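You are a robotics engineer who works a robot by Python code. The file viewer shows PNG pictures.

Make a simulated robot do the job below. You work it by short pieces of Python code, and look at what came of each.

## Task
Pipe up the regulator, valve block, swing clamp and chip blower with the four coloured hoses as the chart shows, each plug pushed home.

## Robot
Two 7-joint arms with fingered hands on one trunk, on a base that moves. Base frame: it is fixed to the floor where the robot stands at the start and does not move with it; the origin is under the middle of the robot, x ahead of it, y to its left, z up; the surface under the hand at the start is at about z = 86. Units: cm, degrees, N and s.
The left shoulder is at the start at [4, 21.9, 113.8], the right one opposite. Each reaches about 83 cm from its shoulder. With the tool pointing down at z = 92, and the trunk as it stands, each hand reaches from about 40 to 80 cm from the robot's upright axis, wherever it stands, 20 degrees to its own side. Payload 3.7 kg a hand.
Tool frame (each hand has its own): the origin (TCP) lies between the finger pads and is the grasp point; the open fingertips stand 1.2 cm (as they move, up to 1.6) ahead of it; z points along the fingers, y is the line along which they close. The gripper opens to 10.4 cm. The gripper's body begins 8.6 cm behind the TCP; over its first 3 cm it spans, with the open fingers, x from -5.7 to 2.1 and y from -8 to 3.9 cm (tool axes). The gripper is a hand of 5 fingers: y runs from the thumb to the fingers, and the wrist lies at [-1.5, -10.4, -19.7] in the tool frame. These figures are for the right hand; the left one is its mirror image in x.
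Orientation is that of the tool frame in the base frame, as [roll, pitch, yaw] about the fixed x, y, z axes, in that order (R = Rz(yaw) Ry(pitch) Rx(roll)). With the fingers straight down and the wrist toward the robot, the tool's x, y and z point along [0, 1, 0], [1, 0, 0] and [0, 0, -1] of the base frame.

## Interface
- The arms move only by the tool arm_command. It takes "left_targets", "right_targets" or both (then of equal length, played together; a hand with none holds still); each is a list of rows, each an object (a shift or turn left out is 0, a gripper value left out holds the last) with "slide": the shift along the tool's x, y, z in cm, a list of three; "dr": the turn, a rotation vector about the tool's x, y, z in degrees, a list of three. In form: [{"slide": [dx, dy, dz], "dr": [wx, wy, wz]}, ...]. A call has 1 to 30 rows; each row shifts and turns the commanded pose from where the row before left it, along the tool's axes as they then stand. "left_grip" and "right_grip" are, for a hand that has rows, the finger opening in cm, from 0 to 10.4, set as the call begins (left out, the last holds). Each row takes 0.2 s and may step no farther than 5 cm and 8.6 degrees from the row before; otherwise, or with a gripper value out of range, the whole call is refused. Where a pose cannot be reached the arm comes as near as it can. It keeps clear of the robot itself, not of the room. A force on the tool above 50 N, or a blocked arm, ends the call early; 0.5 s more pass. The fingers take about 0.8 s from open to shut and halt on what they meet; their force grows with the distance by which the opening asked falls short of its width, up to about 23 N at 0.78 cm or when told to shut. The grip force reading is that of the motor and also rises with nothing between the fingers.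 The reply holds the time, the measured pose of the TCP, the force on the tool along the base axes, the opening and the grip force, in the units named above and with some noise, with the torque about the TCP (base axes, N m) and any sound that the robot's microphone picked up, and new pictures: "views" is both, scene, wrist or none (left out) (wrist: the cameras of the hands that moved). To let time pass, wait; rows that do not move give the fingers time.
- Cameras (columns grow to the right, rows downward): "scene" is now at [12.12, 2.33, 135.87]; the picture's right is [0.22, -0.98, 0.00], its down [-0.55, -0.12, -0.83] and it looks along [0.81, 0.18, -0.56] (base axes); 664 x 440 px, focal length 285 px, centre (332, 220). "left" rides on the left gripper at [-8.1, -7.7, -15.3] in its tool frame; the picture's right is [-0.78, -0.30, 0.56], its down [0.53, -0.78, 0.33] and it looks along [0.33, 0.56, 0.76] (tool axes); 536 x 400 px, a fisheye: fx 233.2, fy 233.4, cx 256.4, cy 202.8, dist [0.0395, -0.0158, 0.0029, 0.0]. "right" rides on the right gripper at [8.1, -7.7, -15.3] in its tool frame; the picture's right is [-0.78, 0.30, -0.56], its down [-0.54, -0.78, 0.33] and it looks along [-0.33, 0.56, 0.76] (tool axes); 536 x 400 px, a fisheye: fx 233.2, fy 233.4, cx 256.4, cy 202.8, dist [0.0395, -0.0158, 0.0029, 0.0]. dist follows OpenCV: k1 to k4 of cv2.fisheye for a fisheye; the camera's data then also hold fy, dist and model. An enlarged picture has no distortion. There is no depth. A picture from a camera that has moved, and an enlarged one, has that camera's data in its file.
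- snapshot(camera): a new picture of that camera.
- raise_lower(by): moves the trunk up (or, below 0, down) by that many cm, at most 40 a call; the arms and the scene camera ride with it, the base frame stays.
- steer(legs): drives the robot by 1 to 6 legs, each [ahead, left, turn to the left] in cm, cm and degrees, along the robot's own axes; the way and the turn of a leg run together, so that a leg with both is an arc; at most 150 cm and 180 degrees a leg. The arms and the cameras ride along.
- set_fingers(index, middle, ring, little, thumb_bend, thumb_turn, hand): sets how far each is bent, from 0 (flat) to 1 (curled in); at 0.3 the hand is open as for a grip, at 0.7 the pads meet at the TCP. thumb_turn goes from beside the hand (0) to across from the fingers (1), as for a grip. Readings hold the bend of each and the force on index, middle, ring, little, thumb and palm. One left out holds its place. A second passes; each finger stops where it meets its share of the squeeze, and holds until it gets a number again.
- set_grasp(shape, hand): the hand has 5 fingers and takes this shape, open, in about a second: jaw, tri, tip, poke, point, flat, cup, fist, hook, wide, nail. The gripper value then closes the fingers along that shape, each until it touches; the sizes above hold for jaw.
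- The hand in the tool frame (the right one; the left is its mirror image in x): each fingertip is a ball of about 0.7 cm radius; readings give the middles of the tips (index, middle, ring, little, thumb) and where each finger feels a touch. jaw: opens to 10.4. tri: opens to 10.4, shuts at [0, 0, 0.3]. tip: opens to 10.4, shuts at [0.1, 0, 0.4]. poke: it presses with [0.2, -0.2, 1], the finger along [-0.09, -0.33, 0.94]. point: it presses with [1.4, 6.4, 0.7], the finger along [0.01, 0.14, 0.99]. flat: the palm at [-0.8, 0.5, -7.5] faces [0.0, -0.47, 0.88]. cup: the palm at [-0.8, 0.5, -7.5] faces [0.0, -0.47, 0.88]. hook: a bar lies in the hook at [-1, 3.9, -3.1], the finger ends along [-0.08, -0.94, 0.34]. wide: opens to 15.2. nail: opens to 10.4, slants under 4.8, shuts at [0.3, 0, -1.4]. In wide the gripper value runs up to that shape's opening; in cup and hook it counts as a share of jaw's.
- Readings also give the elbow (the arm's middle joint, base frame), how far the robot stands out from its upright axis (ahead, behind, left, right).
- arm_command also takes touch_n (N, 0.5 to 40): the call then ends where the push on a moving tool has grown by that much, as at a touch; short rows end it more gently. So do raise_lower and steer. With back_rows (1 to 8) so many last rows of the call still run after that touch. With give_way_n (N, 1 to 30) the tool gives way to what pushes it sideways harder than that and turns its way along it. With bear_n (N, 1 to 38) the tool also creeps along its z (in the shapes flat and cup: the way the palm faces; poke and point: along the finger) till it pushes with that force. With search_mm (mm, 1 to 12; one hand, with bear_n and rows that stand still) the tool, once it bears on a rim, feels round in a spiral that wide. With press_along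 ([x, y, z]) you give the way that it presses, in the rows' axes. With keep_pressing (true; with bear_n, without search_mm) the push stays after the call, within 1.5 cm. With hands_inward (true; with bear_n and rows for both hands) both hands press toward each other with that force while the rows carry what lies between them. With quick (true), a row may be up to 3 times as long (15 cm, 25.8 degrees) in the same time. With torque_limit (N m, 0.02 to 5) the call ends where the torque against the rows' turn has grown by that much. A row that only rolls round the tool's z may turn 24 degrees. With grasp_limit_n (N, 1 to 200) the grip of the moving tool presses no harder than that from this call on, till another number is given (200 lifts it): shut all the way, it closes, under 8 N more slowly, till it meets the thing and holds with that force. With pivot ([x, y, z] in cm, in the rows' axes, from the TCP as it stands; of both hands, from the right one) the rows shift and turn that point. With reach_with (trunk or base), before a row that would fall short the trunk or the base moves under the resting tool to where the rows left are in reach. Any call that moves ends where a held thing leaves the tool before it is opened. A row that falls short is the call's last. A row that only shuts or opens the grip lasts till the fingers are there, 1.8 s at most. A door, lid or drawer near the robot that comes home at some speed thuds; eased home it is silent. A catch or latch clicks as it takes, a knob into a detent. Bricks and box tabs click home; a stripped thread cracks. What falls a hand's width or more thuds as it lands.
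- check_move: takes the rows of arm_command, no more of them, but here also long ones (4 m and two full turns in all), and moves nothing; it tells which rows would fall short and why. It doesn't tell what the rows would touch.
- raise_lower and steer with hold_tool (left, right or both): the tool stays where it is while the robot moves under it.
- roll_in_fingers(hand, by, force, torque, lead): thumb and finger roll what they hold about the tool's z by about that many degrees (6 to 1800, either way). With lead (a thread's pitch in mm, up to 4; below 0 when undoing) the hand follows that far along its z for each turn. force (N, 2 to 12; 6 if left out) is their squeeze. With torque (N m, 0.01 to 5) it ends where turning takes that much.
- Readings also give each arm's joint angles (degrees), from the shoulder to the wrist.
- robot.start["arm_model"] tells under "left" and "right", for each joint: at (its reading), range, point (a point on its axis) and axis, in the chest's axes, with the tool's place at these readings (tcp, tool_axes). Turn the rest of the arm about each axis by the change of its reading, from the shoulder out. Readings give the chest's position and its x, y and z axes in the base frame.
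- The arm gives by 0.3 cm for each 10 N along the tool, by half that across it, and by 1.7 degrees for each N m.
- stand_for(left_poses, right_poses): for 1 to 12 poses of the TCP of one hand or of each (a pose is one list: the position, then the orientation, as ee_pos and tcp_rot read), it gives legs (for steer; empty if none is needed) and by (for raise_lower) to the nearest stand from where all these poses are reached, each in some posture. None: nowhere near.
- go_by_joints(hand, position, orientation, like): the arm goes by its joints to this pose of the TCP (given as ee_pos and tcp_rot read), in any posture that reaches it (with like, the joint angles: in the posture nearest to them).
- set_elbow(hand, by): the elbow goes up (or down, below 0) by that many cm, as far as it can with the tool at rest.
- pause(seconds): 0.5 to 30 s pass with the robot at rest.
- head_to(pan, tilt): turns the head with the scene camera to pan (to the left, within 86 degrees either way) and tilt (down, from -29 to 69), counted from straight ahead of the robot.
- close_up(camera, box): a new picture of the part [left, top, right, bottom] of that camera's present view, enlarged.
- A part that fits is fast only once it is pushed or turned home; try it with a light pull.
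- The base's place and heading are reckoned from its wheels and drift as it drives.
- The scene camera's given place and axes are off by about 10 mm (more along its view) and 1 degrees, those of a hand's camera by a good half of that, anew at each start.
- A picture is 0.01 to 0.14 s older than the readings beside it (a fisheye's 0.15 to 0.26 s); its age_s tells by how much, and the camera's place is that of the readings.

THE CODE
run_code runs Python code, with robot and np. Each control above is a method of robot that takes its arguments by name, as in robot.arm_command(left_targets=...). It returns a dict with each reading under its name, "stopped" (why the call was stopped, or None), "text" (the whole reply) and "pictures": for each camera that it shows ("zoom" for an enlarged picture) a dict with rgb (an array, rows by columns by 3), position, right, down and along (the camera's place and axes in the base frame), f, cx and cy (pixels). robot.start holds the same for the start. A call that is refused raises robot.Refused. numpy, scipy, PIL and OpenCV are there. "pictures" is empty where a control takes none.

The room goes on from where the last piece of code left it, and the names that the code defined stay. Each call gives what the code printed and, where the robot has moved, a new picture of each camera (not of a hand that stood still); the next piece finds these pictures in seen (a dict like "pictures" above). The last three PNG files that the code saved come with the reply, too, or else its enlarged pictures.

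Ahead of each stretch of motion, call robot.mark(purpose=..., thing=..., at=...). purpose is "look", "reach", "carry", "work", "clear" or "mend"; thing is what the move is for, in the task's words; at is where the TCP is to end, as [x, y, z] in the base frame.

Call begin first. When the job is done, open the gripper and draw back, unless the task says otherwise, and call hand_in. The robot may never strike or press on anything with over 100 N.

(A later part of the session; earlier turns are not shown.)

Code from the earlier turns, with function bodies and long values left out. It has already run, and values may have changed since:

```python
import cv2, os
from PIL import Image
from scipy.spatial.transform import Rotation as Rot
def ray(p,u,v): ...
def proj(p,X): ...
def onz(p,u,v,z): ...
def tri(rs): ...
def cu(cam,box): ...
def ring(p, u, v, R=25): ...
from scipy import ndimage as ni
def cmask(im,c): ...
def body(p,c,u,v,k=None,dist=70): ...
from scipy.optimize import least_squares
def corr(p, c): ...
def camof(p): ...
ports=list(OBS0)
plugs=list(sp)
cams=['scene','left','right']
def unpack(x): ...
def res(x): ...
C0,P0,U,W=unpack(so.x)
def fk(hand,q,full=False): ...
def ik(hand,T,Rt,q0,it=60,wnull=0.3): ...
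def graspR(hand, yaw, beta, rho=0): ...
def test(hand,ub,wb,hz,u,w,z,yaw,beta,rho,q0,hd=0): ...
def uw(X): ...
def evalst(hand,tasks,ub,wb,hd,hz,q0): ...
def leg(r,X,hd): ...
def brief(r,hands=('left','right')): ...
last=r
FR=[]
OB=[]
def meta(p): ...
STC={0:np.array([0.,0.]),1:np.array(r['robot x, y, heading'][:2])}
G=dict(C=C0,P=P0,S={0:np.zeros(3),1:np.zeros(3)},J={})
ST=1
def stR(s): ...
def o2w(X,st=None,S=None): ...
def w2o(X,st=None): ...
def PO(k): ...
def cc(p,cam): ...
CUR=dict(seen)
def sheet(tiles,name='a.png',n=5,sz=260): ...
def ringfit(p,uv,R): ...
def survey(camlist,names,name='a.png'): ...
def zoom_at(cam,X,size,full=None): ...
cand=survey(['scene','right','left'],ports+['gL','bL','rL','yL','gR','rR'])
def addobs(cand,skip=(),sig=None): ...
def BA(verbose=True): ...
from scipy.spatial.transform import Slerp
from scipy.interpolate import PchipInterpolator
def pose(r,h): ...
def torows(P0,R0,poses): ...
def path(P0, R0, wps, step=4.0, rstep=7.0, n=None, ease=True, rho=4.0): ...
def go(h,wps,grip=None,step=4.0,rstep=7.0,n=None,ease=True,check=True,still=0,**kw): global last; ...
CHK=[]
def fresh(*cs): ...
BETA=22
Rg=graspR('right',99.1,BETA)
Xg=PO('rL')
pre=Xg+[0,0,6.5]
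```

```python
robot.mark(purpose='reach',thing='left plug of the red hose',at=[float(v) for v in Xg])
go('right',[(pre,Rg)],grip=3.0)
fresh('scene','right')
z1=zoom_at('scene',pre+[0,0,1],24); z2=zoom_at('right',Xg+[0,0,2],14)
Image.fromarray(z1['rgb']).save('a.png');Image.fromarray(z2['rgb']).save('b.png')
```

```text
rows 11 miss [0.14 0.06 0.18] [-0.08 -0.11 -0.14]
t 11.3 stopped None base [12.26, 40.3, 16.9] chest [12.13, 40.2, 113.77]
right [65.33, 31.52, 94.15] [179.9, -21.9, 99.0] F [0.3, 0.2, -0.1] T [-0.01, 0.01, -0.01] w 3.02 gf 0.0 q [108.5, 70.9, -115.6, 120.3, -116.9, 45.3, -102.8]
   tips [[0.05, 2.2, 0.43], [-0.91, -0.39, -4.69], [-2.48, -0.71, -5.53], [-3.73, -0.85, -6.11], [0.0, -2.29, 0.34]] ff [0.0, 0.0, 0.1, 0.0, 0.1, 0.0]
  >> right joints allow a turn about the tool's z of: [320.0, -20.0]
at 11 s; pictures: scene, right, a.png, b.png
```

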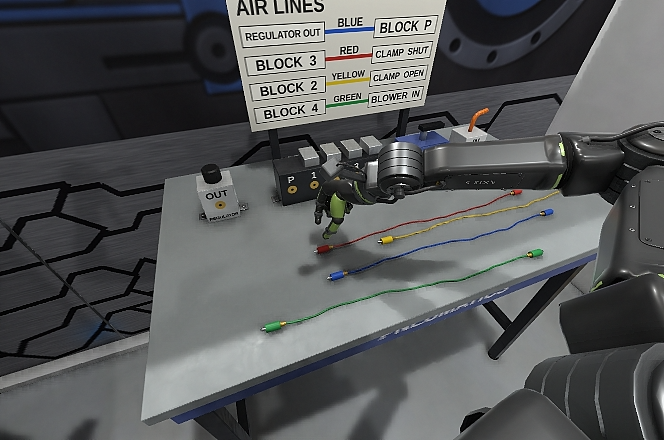

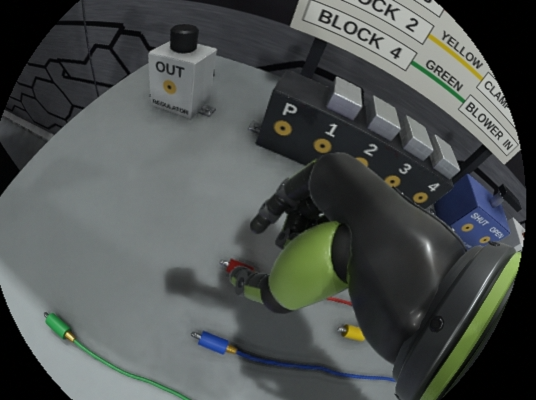

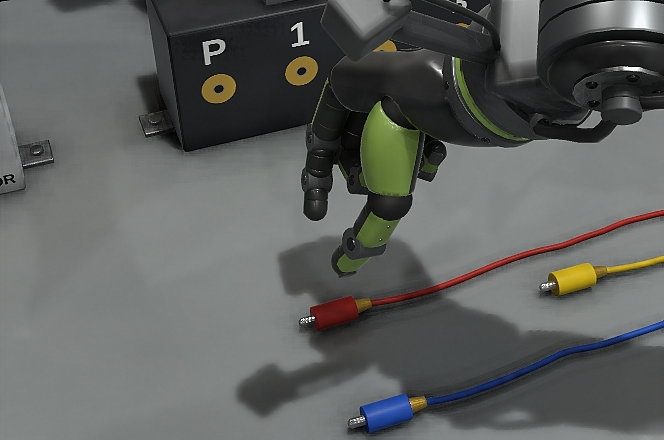

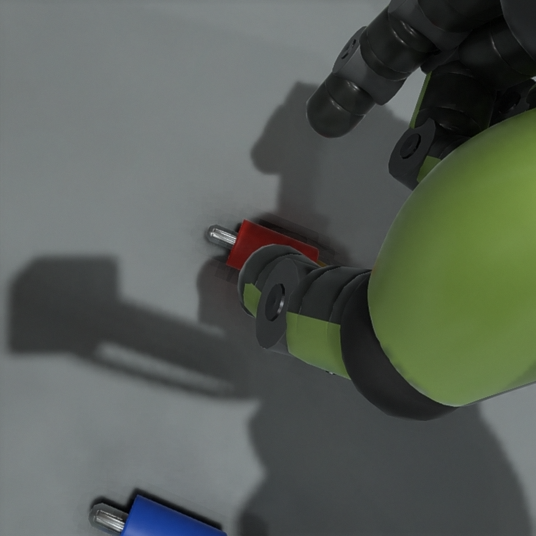

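```python
cand=survey(['right'],ports[:8]+['gL','bL'])
```

```text
at 11 s; pictures: a.png
```

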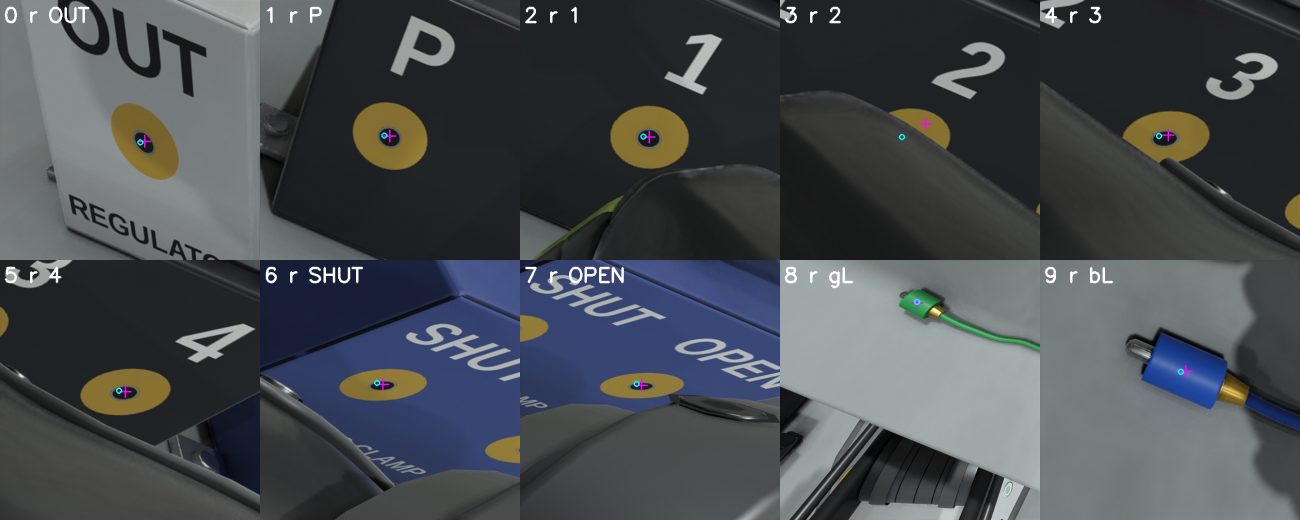

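```python
addobs(cand,skip=(3,4,7)); BA()
PL=dict(L=2.7,R=0.78,pl=0.9,pr=0.27)
def basis(a):
    a=np.array(a,float);a/=np.linalg.norm(a); e=np.cross(a,[0.01,0.02,1.]);e/=np.linalg.norm(e); return a,e,np.cross(a,e)
def projs(p,Xs):
    d=np.array(Xs)-p['position']; c=np.c_[d@p['right'],d@p['down'],d@p['along']]
    return np.c_[p['cx']+p['f']*c[:,0]/c[:,2],p['cy']+p['f']*c[:,1]/c[:,2]]-0.5
def circ(c,a,r,n=48):
    a,e,f=basis(a); t=np.linspace(0,2*np.pi,n,endpoint=False); return c+r*(np.outer(np.cos(t),e)+np.outer(np.sin(t),f))
def drawplug(im,pc,c,a,col=(255,255,0)):
    a=np.array(a)/np.linalg.norm(a); L,R=PL['L'],PL['R']
    def pl(q,closed=True): cv2.polylines(im,[np.round(q*16).astype(np.int32)],closed,col,1,cv2.LINE_AA,4)
    f=projs(pc,circ(c+a*L/2,a,R));b=projs(pc,circ(c-a*L/2,a,R)); pl(f); pl(cv2.convexHull(np.vstack([f,b]).astype(np.float32))[:,0])
    tip=c+a*(L/2+PL['pl']-PL['pr'])
    pts=[circ(c+a*L/2,a,PL['pr'])]+[circ(tip+a*PL['pr']*np.sin(t),a,PL['pr']*np.cos(t)) for t in np.linspace(0,np.pi/2,7)]
    pl(cv2.convexHull(projs(pc,np.vstack(pts)).astype(np.float32))[:,0])
def dirn(yaw,pitch=0): y,p=np.radians([yaw,pitch]); return np.array([np.cos(y)*np.cos(p),np.sin(y)*np.cos(p),np.sin(p)])
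def show(items,name='a.png',size=6,sz=440):
    tiles=[]
    for cam,c,a in items:
        p=zoom_at(cam,c+0.3*a,size)
        if p is None: continue
        im=p['rgb'].copy(); drawplug(im,cc(p,cam),c,a,(0,255,255)); tiles.append(im)
    sheet(tiles,name,n=min(3,len(tiles)),sz=sz)
print(PO('rL'))
show([('scene',PO('rL'),dirn(99.1)),('right',PO('rL'),dirn(99.1)),('right',PO('bL'),dirn(98)),('scene',PO('bL'),dirn(98)),('scene',PO('yL'),dirn(98.1)),('scene',PO('gL'),dirn(94))])
```

```text
cost 23.9 n 79 th,u,zport,zplug [ 7.93 88.07 91.23 87.23] sd [0.2  0.33 0.16 0.17]
w [ 42.6   24.68  18.71  12.74   6.78   0.81 -12.6  -19.54 -32.96]
scene [-0.42  0.31 -0.38  0.04  0.17  0.21] [0.2  0.23 0.18 0.13 0.18 0.13]
left [ 0.19  0.4  -0.07  0.23 -0.07  0.48] [0.19 0.24 0.18 0.18 0.14 0.17]
right [ 0.23  0.39  0.8   0.51  0.04 -0.05] [0.26 0.16 0.17 0.12 0.11 0.16]
S [[0.32 0.59 0.35]] J last [[-0.01  0.01  0.01 -0.03 -0.04 -0.  ]
 [-0.01 -0.    0.    0.   -0.01 -0.02]]
worst [('yL', 4, np.float64(0.1)), ('gL', 0, np.float64(0.13)), ('rR', 4, np.float64(0.14)), ('bL', 0, np.float64(0.12)), ('gR', 3, np.float64(0.1))]
[65.08 31.36 87.23]
at 11 s; pictures: a.png
```

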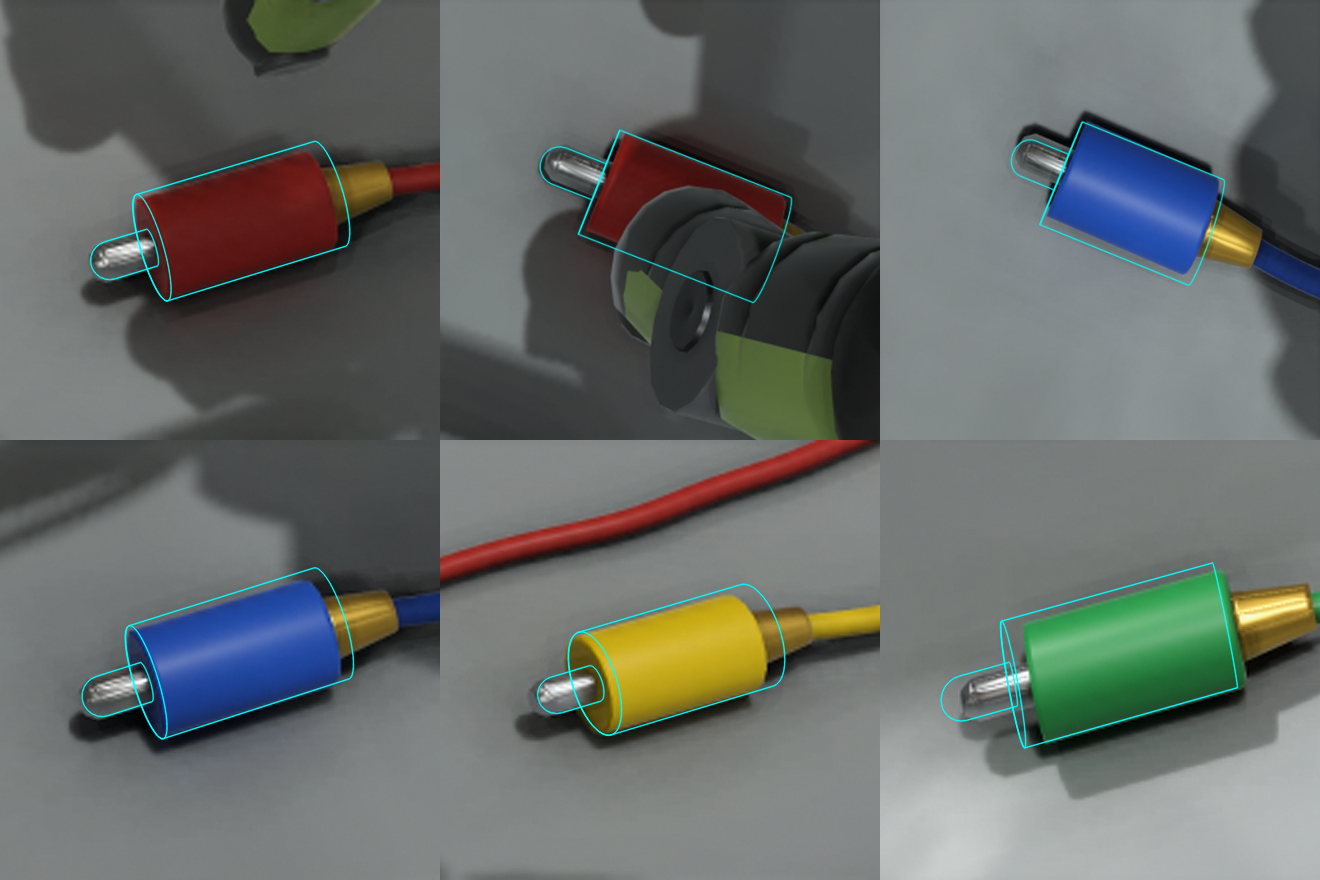

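```python
PL.update(L=2.6,R=0.75,pl=0.95)
TIPC=np.array([0.03,-0.03,0.39])
def tipmid(r,h):
    P,R=pose(r,h); t=np.array(r[h+'_fingertips']); return P+R@((t[0]+t[4])/2)
def descend(h,Xg,Rg,a,back=0.1,over=0.35,touch=2.5):
    global last
    tc=TIPC*[1 if h=='right' else -1,1,1]
    T=Xg-back*a-Rg@tc+[0,0,-0.05]
    P0,R0=pose(last,h); H=P0[2]-T[2]
    hs=[];z=H
    while z>0.45:
        z-=min(1.5,max(0.15,(z-0.3)*0.5)); hs.append(z)
    while z>-over: z-=0.1; hs.append(z)
    sl=Slerp([0,1],Rot.from_matrix(np.array([R0,Rg]))); ps=[]
    for z in hs:
        f=min(1,(H-z)/max(H-1.6,0.1)); ps.append((np.r_[P0[:2]+(T[:2]-P0[:2])*f,T[2]+z],sl(f).as_matrix()))
    last=robot.arm_command(**{h+'_targets':torows(P0,R0,ps)},touch_n=touch)
    brief(last,(h,)); print('aim',T,'tipmid',tipmid(last,h),'plug',Xg)
Xg=PO('rL')
descend('right',Xg,Rg,dirn(99.1))
fresh('scene','right')
show([('scene',Xg,dirn(99.1)),('right',Xg,dirn(99.1))],size=8,sz=536)
```

```text
t 16.2 stopped stopped in row 15 (right hand): the force on the tool changed by as much as was asked; the commanded pose now lies on the row's line, as far along as the tool got base [12.26, 40.3, 16.9] chest [12.17, 40.28, 113.66]
right [65.01, 31.11, 87.28] [179.9, -21.9, 99.0] F [-0.1, 0.4, 0.4] T [0.01, 0.02, 0.03] w 3.03 gf 0.0 q [100.6, 69.6, -119.9, 118.4, -130.7, 37.7, -94.2]
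   tips [[0.05, 2.2, 0.43], [-0.91, -0.39, -4.69], [-2.48, -0.71, -5.53], [-3.73, -0.85, -6.11], [0.0, -2.29, 0.34]] ff [0.0, 0.0, 0.0, 0.1, 0.3, 0.1]
  >> right_touch: [-, -, -, -, [-0.6, -2.54, 1.18]]
  >> right joints allow a turn about the tool's z of: [320.0, -20.0]
  >> stopped in row 15 (right hand): the force on the tool changed by as much as was asked; the commanded pose now lies on the row's line, as far along as the tool got
aim [65.16 31.1  87.53] tipmid [64.94 31.27 86.93] plug [65.08 31.36 87.23]
at 16 s; pictures: scene, right, a.png
```

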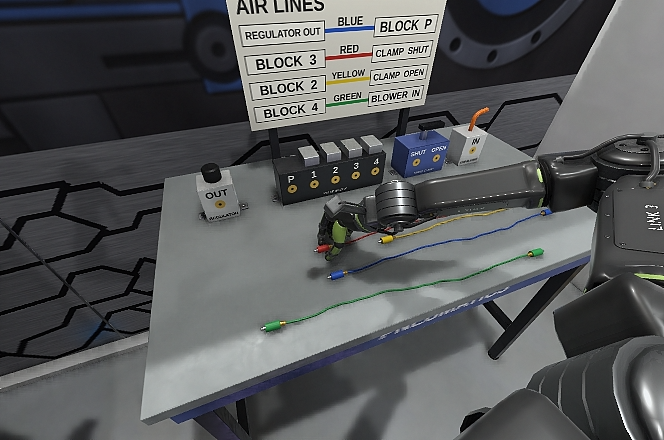

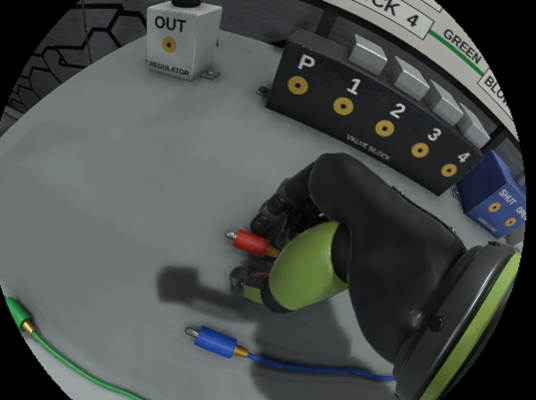

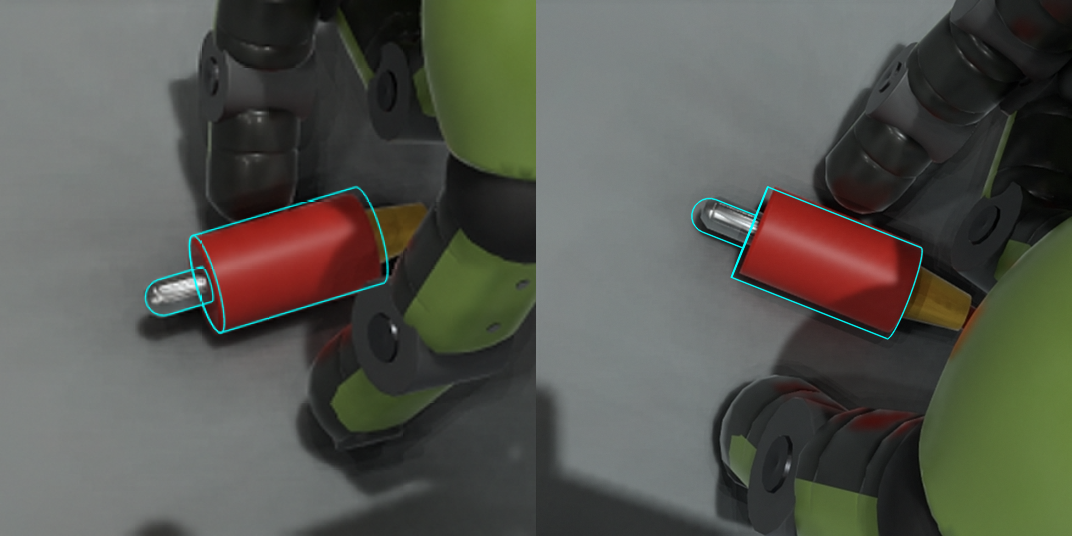

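```python
cand=survey(['right'],ports[:8]+['rL','bL'])
addobs(cand); BA()
P,R=pose(last,'right'); print(P+R@[-0.6,-2.54,1.18], PO('rL'))
tiles=[]
for cam in ('right','scene'):
    p=zoom_at(cam,P,9); pc=cc(p,cam); im=p['rgb'].copy()
    for t in np.array(last['right_fingertips'])[[0,4]]:
        X=P+R@t; d=X-pc['position']; cv2.polylines(im,[np.round(projs(pc,circ(X,d,0.7))*16).astype(np.int32)],True,(0,255,255),1,cv2.LINE_AA,4)
    cv2.circle(im,tuple(np.round(projs(pc,[P+R@[-0.6,-2.54,1.18]])[0]).astype(int).tolist()),3,(255,0,255),-1)
    tiles.append(cv2.convertScaleAbs(im,alpha=1.8))
sheet(tiles,'b.png',2,600)
```

```text
cost 27.6 n 89 th,u,zport,zplug [ 7.92 88.2  91.17 87.15] sd [0.2  0.3  0.15 0.15]
w [ 42.62  24.68  18.7   12.72   6.75   0.78 -12.66 -19.62 -33.06]
scene [-0.4   0.33 -0.37  0.06  0.19  0.22] [0.19 0.22 0.18 0.13 0.18 0.13]
left [ 0.19  0.38 -0.03  0.27 -0.07  0.48] [0.18 0.23 0.18 0.18 0.14 0.16]
right [ 0.24  0.42  0.83  0.56  0.11 -0.03] [0.24 0.15 0.16 0.11 0.1  0.16]
S [[0.35 0.64 0.37]] J last [[ 0.02 -0.01  0.04  0.01 -0.   -0.01]
 [-0.04  0.01 -0.04 -0.01 -0.   -0.04]]
worst [('yL', 4, np.float64(0.1)), ('gL', 0, np.float64(0.14)), ('rR', 4, np.float64(0.13)), ('bL', 0, np.float64(0.12)), ('gR', 3, np.float64(0.11))]
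[62.52 30.6  85.96] [65.17 31.3  87.15]
at 16 s; pictures: a.png, b.png
```

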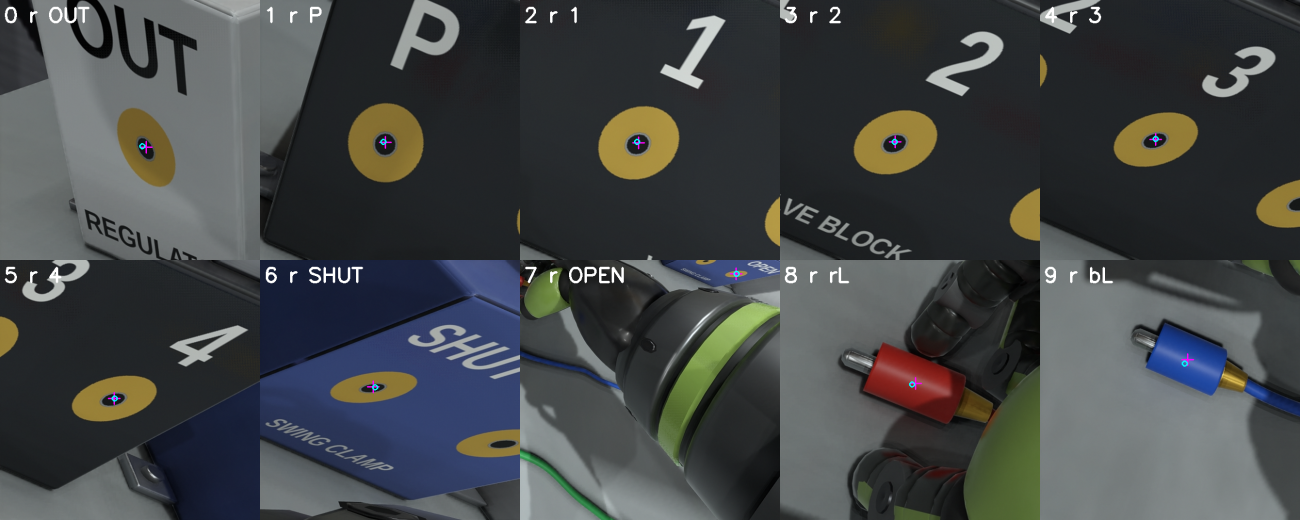

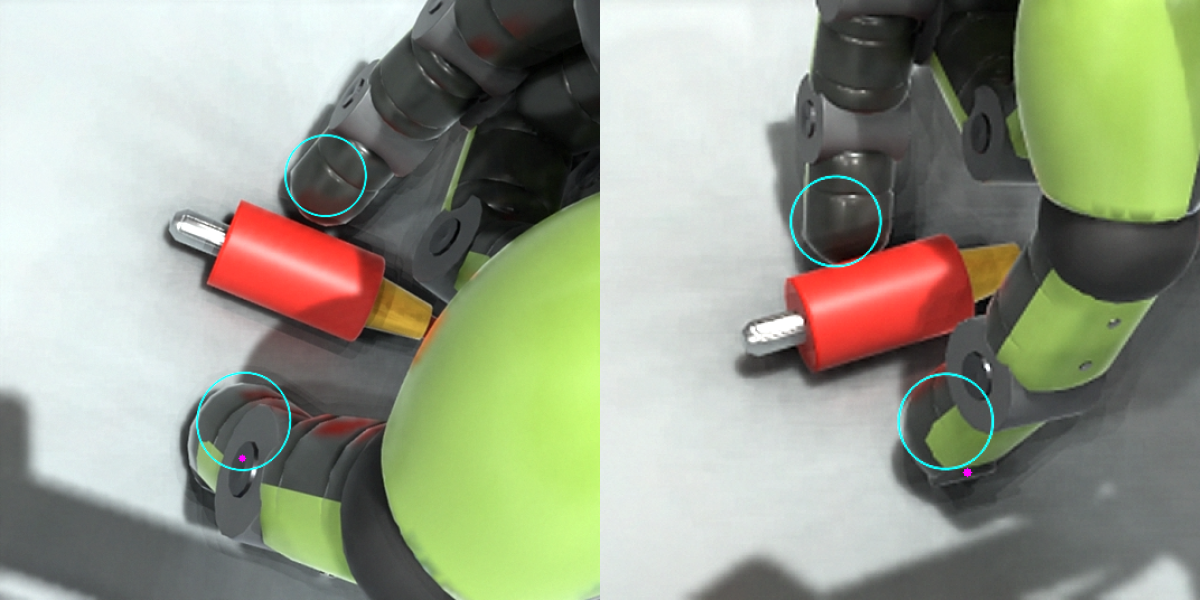

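```python
G['ztouch']=86.75; BA()
print(PO('rL'),tipmid(last,'right'))
last=robot.arm_command(right_targets=[{'slide':[0,0,0]}]*2,right_grip=0.0)
brief(last,('right',))
fresh('scene','right')
Xg=PO('rL')
show([('scene',Xg,dirn(99.1)),('right',Xg,dirn(99.1))],size=8,sz=536)
```

```text
cost 30.5 n 89 th,u,zport,zplug [ 7.8  88.39 90.89 86.85] sd [0.2  0.29 0.09 0.08]
w [ 42.71  24.74  18.74  12.76   6.77   0.79 -12.68 -19.64 -33.1 ]
scene [-0.38  0.47 -0.21  0.07  0.26  0.29] [0.19 0.21 0.17 0.13 0.18 0.13]
left [ 0.3   0.31  0.18  0.32 -0.07  0.56] [0.17 0.23 0.15 0.18 0.14 0.16]
right [0.28 0.46 1.07 0.5  0.13 0.06] [0.24 0.15 0.13 0.11 0.1  0.16]
S [[0.45 0.67 0.36]] J last [[ 0.03  0.    0.05  0.    0.01 -0.01]
 [-0.02  0.03 -0.03 -0.03  0.   -0.04]]
worst [('yL', 4, np.float64(0.1)), ('gL', 4, np.float64(0.08)), ('bL', 0, np.float64(0.12)), ('rR', 4, np.float64(0.13)), ('gR', 3, np.float64(0.11))]
[65.29 31.21 86.85] [64.94 31.27 86.93]
t 17.7 stopped None base [12.26, 40.3, 16.9] chest [12.17, 40.28, 113.66]
right [65.01, 31.1, 87.27] [179.9, -21.9, 99.0] F [-0.6, -0.3, 0.1] T [0.01, -0.03, -0.01] w 1.09 gf 10.2 q [100.5, 69.6, -119.9, 118.4, -130.8, 37.7, -94.2]
   tips [[0.15, 1.24, 0.44], [-0.81, -0.42, -5.03], [-2.46, -0.8, -5.85], [-3.6, -0.82, -6.54], [-0.02, -1.2, 0.33]] ff [10.6, 0.0, 0.0, 0.0, 10.4, 0.0]
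  >> left_mean force: [-0.21, -0.11, -0.06]
  >> right_mean force: [-0.05, -0.04, 0.52]
  >> right_touch: [[0.09, 0.66, 0.47], -, -, -, [0.01, -0.69, 0.43]]
  >> right joints allow a turn about the tool's z of: [320.0, -20.0]
at 18 s; pictures: scene, right, a.png
```

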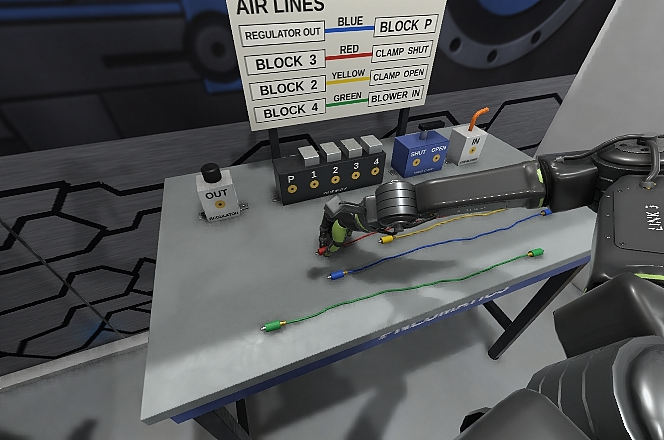

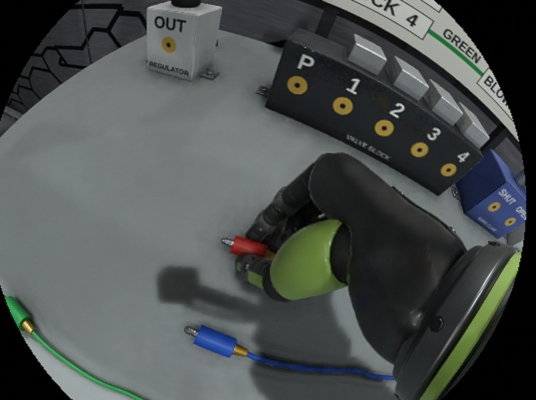

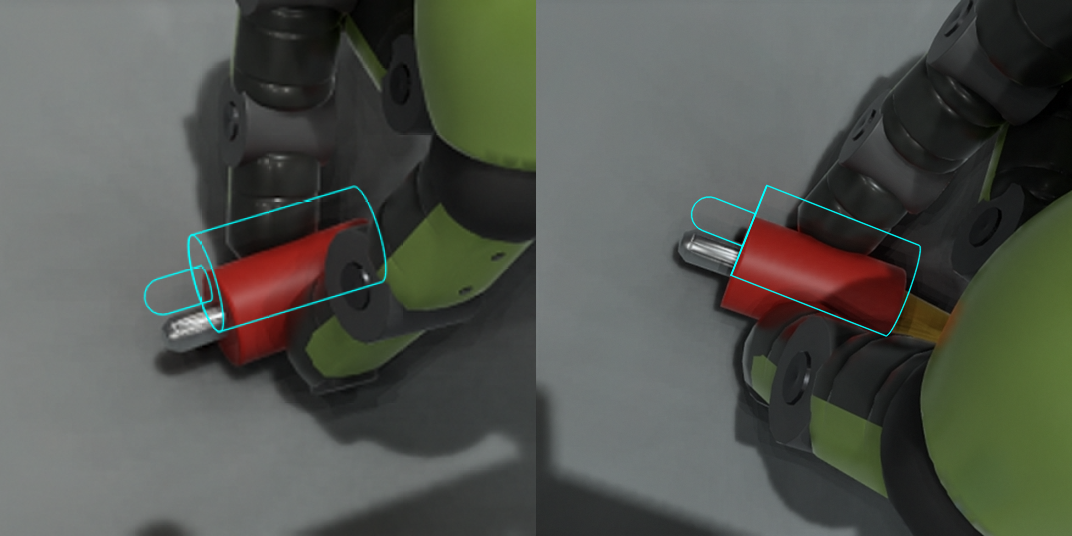

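```python
def Uo(): return stR(G['S'][ST]).T@G['U']
def yawU(): u=Uo(); return np.degrees(np.arctan2(u[1],u[0]))
RHO=12
P,R=pose(last,'right')
ct=np.array([0.08,-0.015,0.47]); at=R.T@dirn(99.1)
Ri=graspR('right',yawU(),BETA,RHO)
tipoff=ct+at*(PL['L']/2+PL['pl'])
preI=PO('3')-Uo()*4.0-Ri@tipoff
mid=Slerp([0,1],Rot.from_matrix(np.array([R,Ri])))
wps=[(P+[0,0,3.5],R),((P+preI)/2*[1,1,0]+[-1,0,93.5],mid(0.55).as_matrix()),(preI,Ri)]
go('right',wps,check='only')
robot.mark(purpose='carry',thing='left plug of the red hose to block port 3',at=[float(v) for v in preI])
if 'every row' in CHK[-1]:
    go('right',wps,step=3,rstep=6.5)
    fresh('scene','right')
    P,R=pose(last,'right')
    show([('scene',P+R@ct,R@at),('right',P+R@ct,R@at)],size=8,sz=536)
```

```text
17 every row is in reach
right fingertips at the last pose, as now bent (base frame): [[80.2, 15.6, 90.6], [77.2, 15.7, 95.6], [75.3, 15.8, 95.8], [74.1, 15.6, 95.9], [79.7, 17.9, 91.2]]
rows 18 miss [ 0.08 -0.02  0.02] [-0.02  0.09  0.35]
t 21.8 stopped None base [12.26, 40.3, 16.9] chest [12.24, 40.25, 113.73]
right [79.72, 16.61, 91.3] [-167.1, -21.4, 3.0] F [-0.2, 0.1, -0.3] T [-0.04, -0.02, -0.02] w 1.19 gf 10.3 q [100.9, 54.1, -111.7, 84.7, -114.6, 81.5, -36.7]
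   tips [[0.15, 1.24, 0.44], [-0.77, -0.23, -5.9], [-2.52, -0.53, -6.48], [-3.64, -0.48, -7.14], [0.05, -1.17, 0.22]] ff [8.7, 0.1, 0.0, 0.0, 8.7, 0.0]
  >> right_touch: [[0.08, 0.68, 0.5], -, -, -, [-0.01, -0.67, 0.37]]
  >> right joints allow a turn about the tool's z of: [100.0, -110.0]
at 22 s; pictures: scene, right, a.png
```

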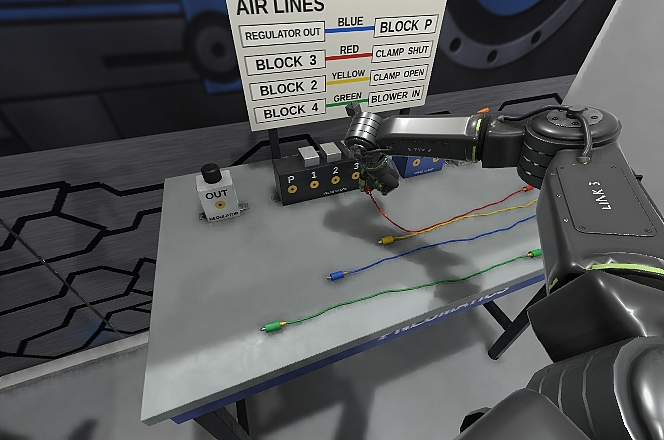

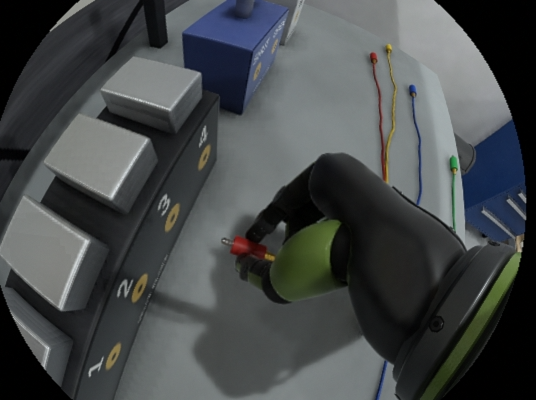

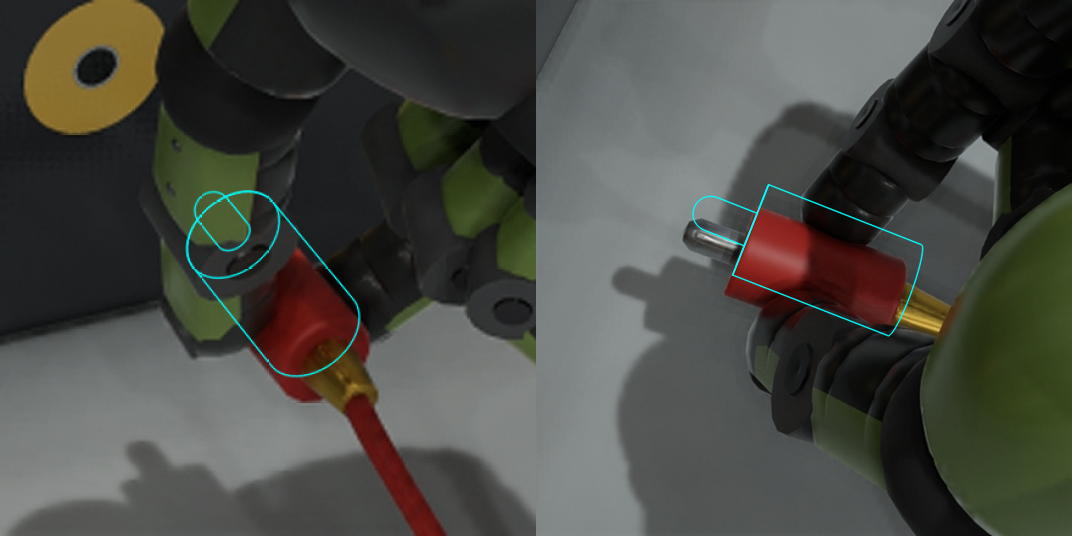

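```python
P,R=pose(last,'right'); p=CUR['right']
print(R.T@(p['position']-P), R.T@p['right'],R.T@p['down'],R.T@p['along'])
print(np.array(p['right']).tolist(),np.array(p['position']).tolist())
cand=survey(['right','scene'],['P','1','2','3','4','SHUT','OPEN'])
zh=zoom_at('right',P+R@ct,6); zs=zoom_at('scene',P+R@ct,7)
sheet([cv2.convertScaleAbs(z['rgb'],alpha=1.7) for z in (zh,zs)],'b.png',2,700)
```

```text
[  8.2   -7.6  -15.06] [-0.78  0.3  -0.56] [-0.53 -0.78  0.33] [-0.33  0.56  0.76]
[-0.8741, -0.4584, 0.1608] [81.17, 20.74, 109.54]
at 22 s; pictures: a.png, b.png
```

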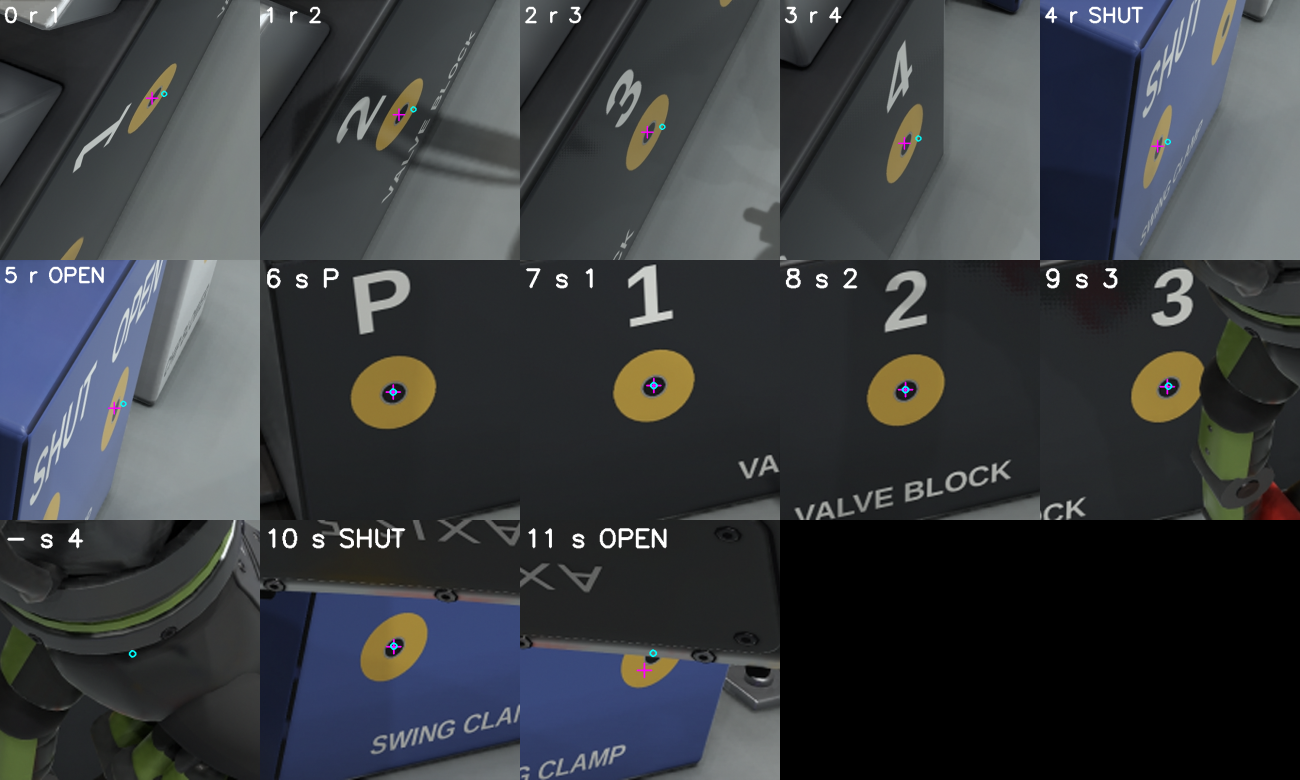

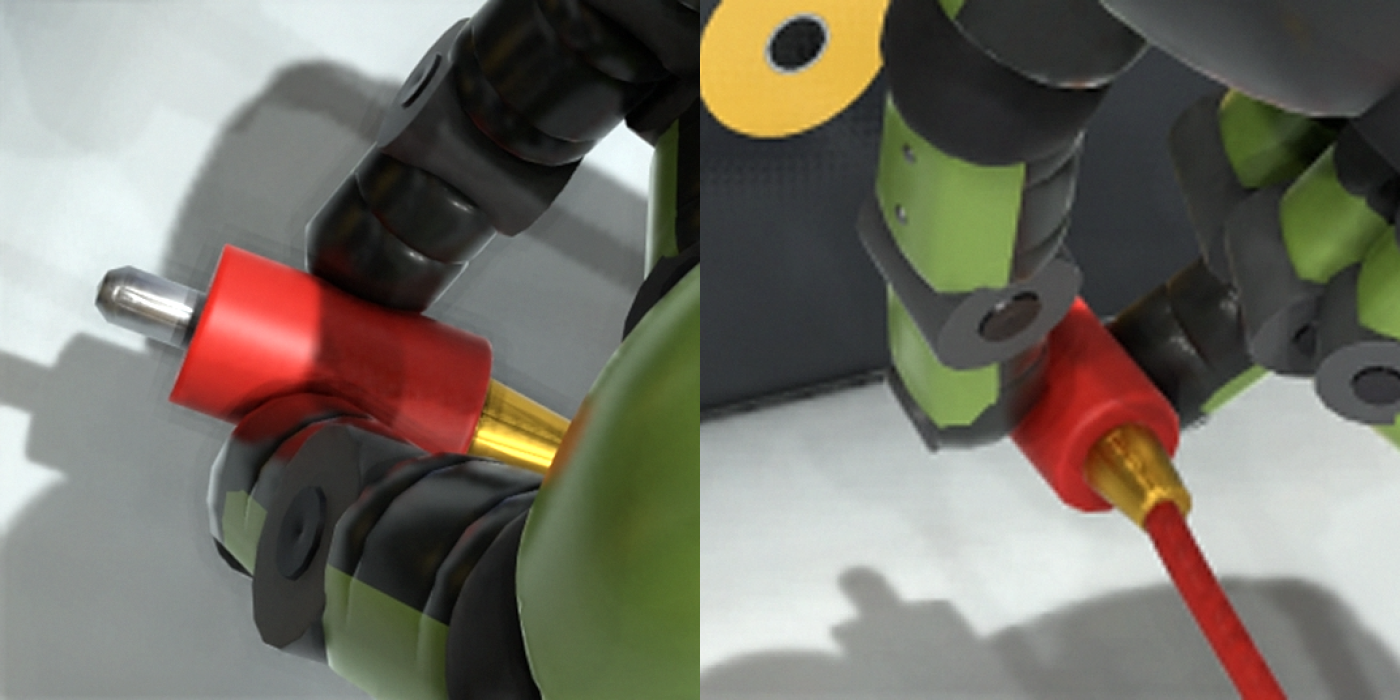

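```python
ee={2:([52.65,-13.14,125.5],[-179.9,0,90])}
print(FR)
rf=[i for i,f in enumerate(FR) if f['cam']=='right']
for i,e in zip(rf,[([52.65,-13.14,125.5],[-179.9,0,90]),([66.08,43.18,125.5],[-179.8,0.1,107.1]),([65.33,31.52,94.15],[179.9,-21.9,99.0]),([65.01,31.11,87.28],[179.9,-21.9,99.0])]):
    p=[o[2] for o in OB if o[1]==i][0]; R_=Rot.from_euler('xyz',e[1],degrees=True).as_matrix()
    print(i,R_.T@(p['position']-e[0]),(R_.T@p['right']).round(4).tolist(),(R_.T@p['along']).round(4).tolist())
for i in range(3):
    s=robot.snapshot(camera='right'); p=s['pictures']['right']
    print(R.T@(p['position']-P),(R.T@p['right']).round(4).tolist(),(R.T@p['along']).round(4).tolist(),p['position'], s.get('right_ee_pos'))
print(last['right_ee_pos'],last['pictures'].keys(),seen['right']['position'])
```

```text
[{'cam': 'scene', 'st': 0}, {'cam': 'left', 'st': 0}, {'cam': 'right', 'st': 0}, {'cam': 'scene', 'st': 1}, {'cam': 'right', 'st': 1}, {'cam': 'left', 'st': 1}, {'cam': 'right', 'st': 1}, {'cam': 'right', 'st': 1}]
2 [  8.12  -7.78 -15.2 ] [-0.7754, 0.2952, -0.5582] [-0.3361, 0.5554, 0.7606]
4 [  8.15  -7.66 -15.23] [-0.7769, 0.2966, -0.5555] [-0.3321, 0.5565, 0.7615]
6 [  7.99  -7.8  -15.23] [-0.7774, 0.297, -0.5546] [-0.3316, 0.5556, 0.7623]
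7 [  8.04  -7.52 -15.34] [-0.7774, 0.2971, -0.5545] [-0.3317, 0.5554, 0.7626]
[  8.2   -7.6  -15.06] [-0.7764, 0.2951, -0.5569] [-0.3339, 0.5568, 0.7606] [ 81.17  20.74 109.54] None
[  8.2   -7.6  -15.06] [-0.7764, 0.2951, -0.5569] [-0.3339, 0.5568, 0.7606] [ 81.17  20.74 109.54] None
[  8.2   -7.6  -15.06] [-0.7764, 0.2951, -0.5569] [-0.3339, 0.5568, 0.7606] [ 81.17  20.74 109.54] None
[79.72, 16.61, 91.3] dict_keys([]) [ 81.17  20.74 109.54]
at 22 s; pictures: none, as the robot has not moved
```

```python
addobs(cand,skip=(9,11)); BA()
CAMT={'right':np.array([8.1,-7.7,-15.3]),'left':np.array([-8.1,-7.7,-15.3])}
def tpose(h):
    P,R=pose(last,h); return np.array(CUR[h]['position'])-R@CAMT[h],R
P,R=tpose('right'); print(P,pose(last,'right')[0],PO('3'))
show([('scene',P+R@ct,R@at),('right',P+R@ct,R@at)],'b.png',size=6,sz=600)
```

```text
cost 37.3 n 99 th,u,zport,zplug [ 7.95 88.6  90.88 86.84] sd [0.13 0.11 0.09 0.08]
w [ 42.67  24.67  18.67  12.68   6.68   0.7  -12.77 -19.74 -33.21]
scene [-0.31  0.32 -0.11  0.07  0.12  0.2 ] [0.15 0.15 0.1  0.12 0.13 0.09]
left [ 0.23  0.21  0.22  0.21 -0.12  0.44] [0.16 0.13 0.13 0.16 0.13 0.12]
right [ 0.38  0.27  1.17  0.56  0.03 -0.09] [0.05 0.06 0.09 0.07 0.07 0.1 ]
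S [[0.29 0.7  0.38]] J last [[ 0.01 -0.01 -0.02  0.07 -0.02 -0.13]
 [-0.   -0.    0.    0.02 -0.01 -0.01]]
worst [('yL', 4, np.float64(0.1)), ('bL', 3, np.float64(0.09)), ('gL', 4, np.float64(0.08)), ('bL', 0, np.float64(0.12)), ('rR', 4, np.float64(0.13))]
[79.91 16.58 91.1 ] [79.72 16.61 91.3 ] [86.38 17.67 90.88]
at 22 s; pictures: b.png
```

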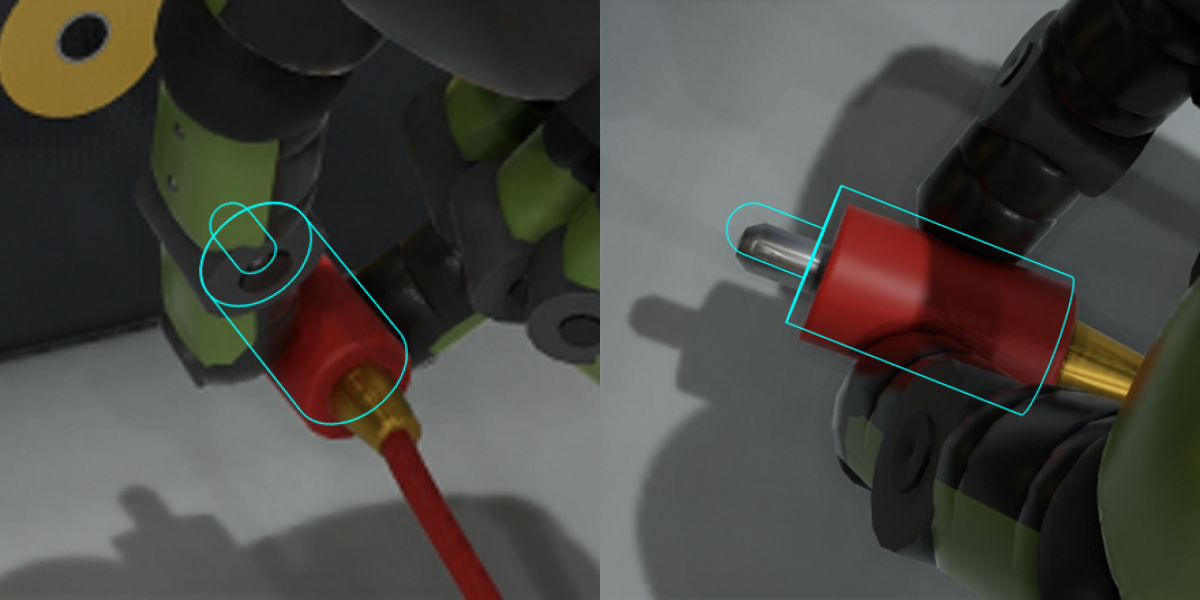

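```python
def bmask(im,c):
    f=cv2.GaussianBlur(im,(0,0),1.2).astype(float)+4; r,g,b=f[...,0],f[...,1],f[...,2]
    if c=='r': m=(r>1.75*g)&(r>1.6*b)&(r>45)
    if c=='g': m=(g>1.35*r)&(g>1.12*b)&(g>35)&(b>0.85*r)
    if c=='b': m=(b>1.6*r)&(b>1.3*g)&(b>45)
    if c=='y': m=(r>2.0*b)&(g>1.8*b)&(g>0.76*r)&(r>g*1.0)&(r>60)
    return m
def sil(pc,c,a):
    L,R=PL['L'],PL['R'];e=0.08
    pts=np.vstack([circ(c+a*L/2,a,R-e),circ(c+a*(L/2-e),a,R),circ(c-a*(L/2-e),a,R),circ(c-a*L/2,a,R-e)])
    return projs(pc,pts)
ANG=np.linspace(0,2*np.pi,180,endpoint=False); NRM=np.c_[np.cos(ANG),np.sin(ANG)]
def sdist(q,pts):
    from scipy.spatial import ConvexHull
    eq=ConvexHull(q).equations; return (pts@eq[:,:2].T+eq[:,2]).max(1)
def contour(p,pc,c,a,col):
    m=bmask(p['rgb'],col).astype(np.uint8); scale=p['f']/((c-pc['position'])@pc['along'])
    k=int(0.55*scale)|1; m=ni.binary_fill_holes(m).astype(np.uint8)
    mo=cv2.morphologyEx(m,cv2.MORPH_OPEN,cv2.getStructuringElement(cv2.MORPH_ELLIPSE,(k,k)))
    lab,n=ni.label(mo); uv=projs(pc,[c])[0]
    i=min(range(1,n+1),key=lambda i:np.linalg.norm(np.array(ni.center_of_mass(lab==i))[::-1]-uv))
    k2=int(0.22*scale)|1
    m=(m&cv2.dilate((lab==i).astype(np.uint8),cv2.getStructuringElement(cv2.MORPH_ELLIPSE,(k2,k2))))
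    cs=max(cv2.findContours(m,cv2.RETR_EXTERNAL,cv2.CHAIN_APPROX_NONE)[0],key=len)[:,0].astype(float)
    # keep only points that lie on the convex hull (occluding fingers make hollows)
    hull=cv2.convexHull(cs.astype(np.float32)); d=np.array([cv2.pointPolygonTest(hull,(float(x),float(y)),True) for x,y in cs])
    cs=cs[d<0.025*scale]
    return cs[::max(1,len(cs)//120)],scale
def fitplug(col,c0,a0,camlist,pts=(),sc=(0.4,0.4,0.4),sa=(8,8),name='b.png',size=6,fixz=None,keep=None):
    V=keep or []
    if not keep:
      for cam in camlist:
        p=zoom_at(cam,c0+0.3*a0,size); pc=cc(p,cam); cs,scale=contour(p,pc,c0,a0,col); V.append((cam,p,pc,cs,scale))
    y0=np.degrees(np.arctan2(a0[1],a0[0])); p0=np.degrees(np.arcsin(a0[2]))
    def f(x,s):
        c=x[:3];a=dirn(x[3],x[4]); rr=[(c-c0)/sc,[(x[3]-y0)/sa[0],(x[4]-p0)/sa[1]]]
        for cam,p,pc,cs,scale in V:
            d=(sdist(sil(pc,c,a),cs)+0.5)/scale
            rr.append(np.sign(d)*np.sqrt(np.log1p((d/np.where(d>0,2*s,s))**2))*np.where(d>0,2,1)*s/0.02*0.45)
        for vi,t,u,v in pts:
            rr.append((projs(V[vi][2],[c+t*a])[0]-[u,v])/V[vi][4]/0.015)
        return np.concatenate(rr)
    x=np.r_[c0,y0,p0]
    for s in (0.2,0.06,0.025): so_=least_squares(f,x,args=(s,),x_scale=[.1,.1,.1,2,2],diff_step=1e-5); x=so_.x
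    sd=np.sqrt(np.diag(np.linalg.inv(so_.jac.T@so_.jac)))
    c=x[:3];a=dirn(x[3],x[4]); tiles=[]
    for cam,p,pc,cs,scale in V:
        im=cv2.convertScaleAbs(p['rgb'],alpha=1.4); drawplug(im,pc,c,a,(0,255,255))
        q=projs(pc,circ(c-a*(PL['L']/2+0.95),a,0.3)); cv2.polylines(im,[np.round(q*16).astype(np.int32)],True,(0,255,255),1,cv2.LINE_AA,4)
        for u,v in cs: im[int(v),int(u)]=(255,255,255)
        tiles.append(im)
    sheet(tiles,name,len(tiles),536); print('plug',c,'yaw,pitch',x[3:],'sd',sd)
    G['V']=V
    return c,a
c,a=fitplug('r',P+R@ct,R@at,['right','scene'])
print('in tool',R.T@(c-P),R.T@a,at)
def rel(c,a,port):
    u=Uo();w=np.cross([0,0,1],u); t=c+a*(PL['L']/2+PL['pl'])-PO(port)
    print('pin tip - port (along,left,up)',np.array([t@u,t@w,t[2]]),'yaw err',round(np.degrees(np.arctan2(a@w,a@u)),1),'pitch',round(np.degrees(np.arcsin(a[2])),1))
rel(c,a,'3')
```

```text
plug [79.98 16.8  90.71] yaw,pitch [10.08 -0.19] sd [0.01 0.01 0.02 0.76 1.52]
in tool [-0.07 -0.12  0.43] [ 0.92 -0.04  0.38] [ 0.93 -0.    0.37]
pin tip - port (along,left,up) [-4.21  0.08 -0.19] yaw err 2.5 pitch -0.2
at 22 s; pictures: b.png
```

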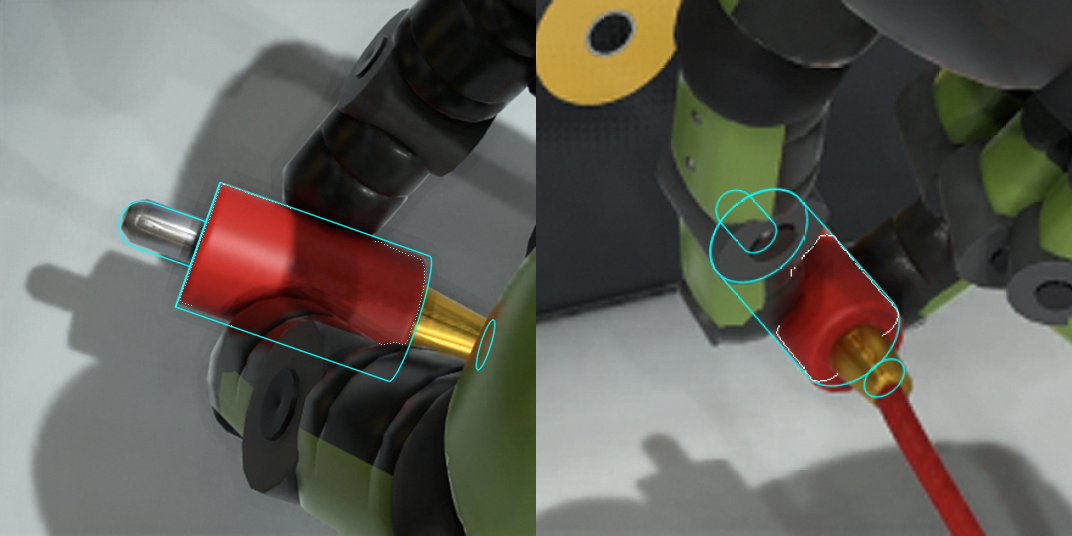

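```python
PL.update(pl=0.92,pr=0.25)
def contour(p,pc,c,a,col):
    m=bmask(p['rgb'],col).astype(np.uint8); scale=p['f']/((c-pc['position'])@pc['along'])
    ell=lambda d:cv2.getStructuringElement(cv2.MORPH_ELLIPSE,(int(d*scale)|1,)*2)
    mo=cv2.morphologyEx(m,cv2.MORPH_OPEN,ell(0.09))
    reg=np.zeros_like(m); cv2.fillConvexPoly(reg,cv2.convexHull(np.round(sil(pc,c,a)).astype(np.int32)),1)
    mo&=cv2.dilate(reg,ell(0.9)); lab,n=ni.label(mo)
    i=max(range(1,n+1),key=lambda i:((lab==i)&(reg>0)).sum())
    m=(lab==i).astype(np.uint8)
    cs=max(cv2.findContours(m,cv2.RETR_EXTERNAL,cv2.CHAIN_APPROX_NONE)[0],key=len)[:,0].astype(float)
    hull=cv2.convexHull(cs.astype(np.float32)); d=np.array([cv2.pointPolygonTest(hull,(float(x),float(y)),True) for x,y in cs])
    cs=cs[d<0.025*scale]
    return cs[::max(1,len(cs)//120)],scale
c,a=fitplug('r',c,a,['right','scene']); rel(c,a,'3')
Image.fromarray(cv2.convertScaleAbs(G['V'][1][1]['rgb'],alpha=1.6)).save('a.png')
```

```text
plug [80.   16.69 90.55] yaw,pitch [10.5  -0.28] sd [0.01 0.01 0.01 0.67 1.24]
pin tip - port (along,left,up) [-4.23 -0.01 -0.35] yaw err 2.9 pitch -0.3
at 22 s; pictures: b.png, a.png
```

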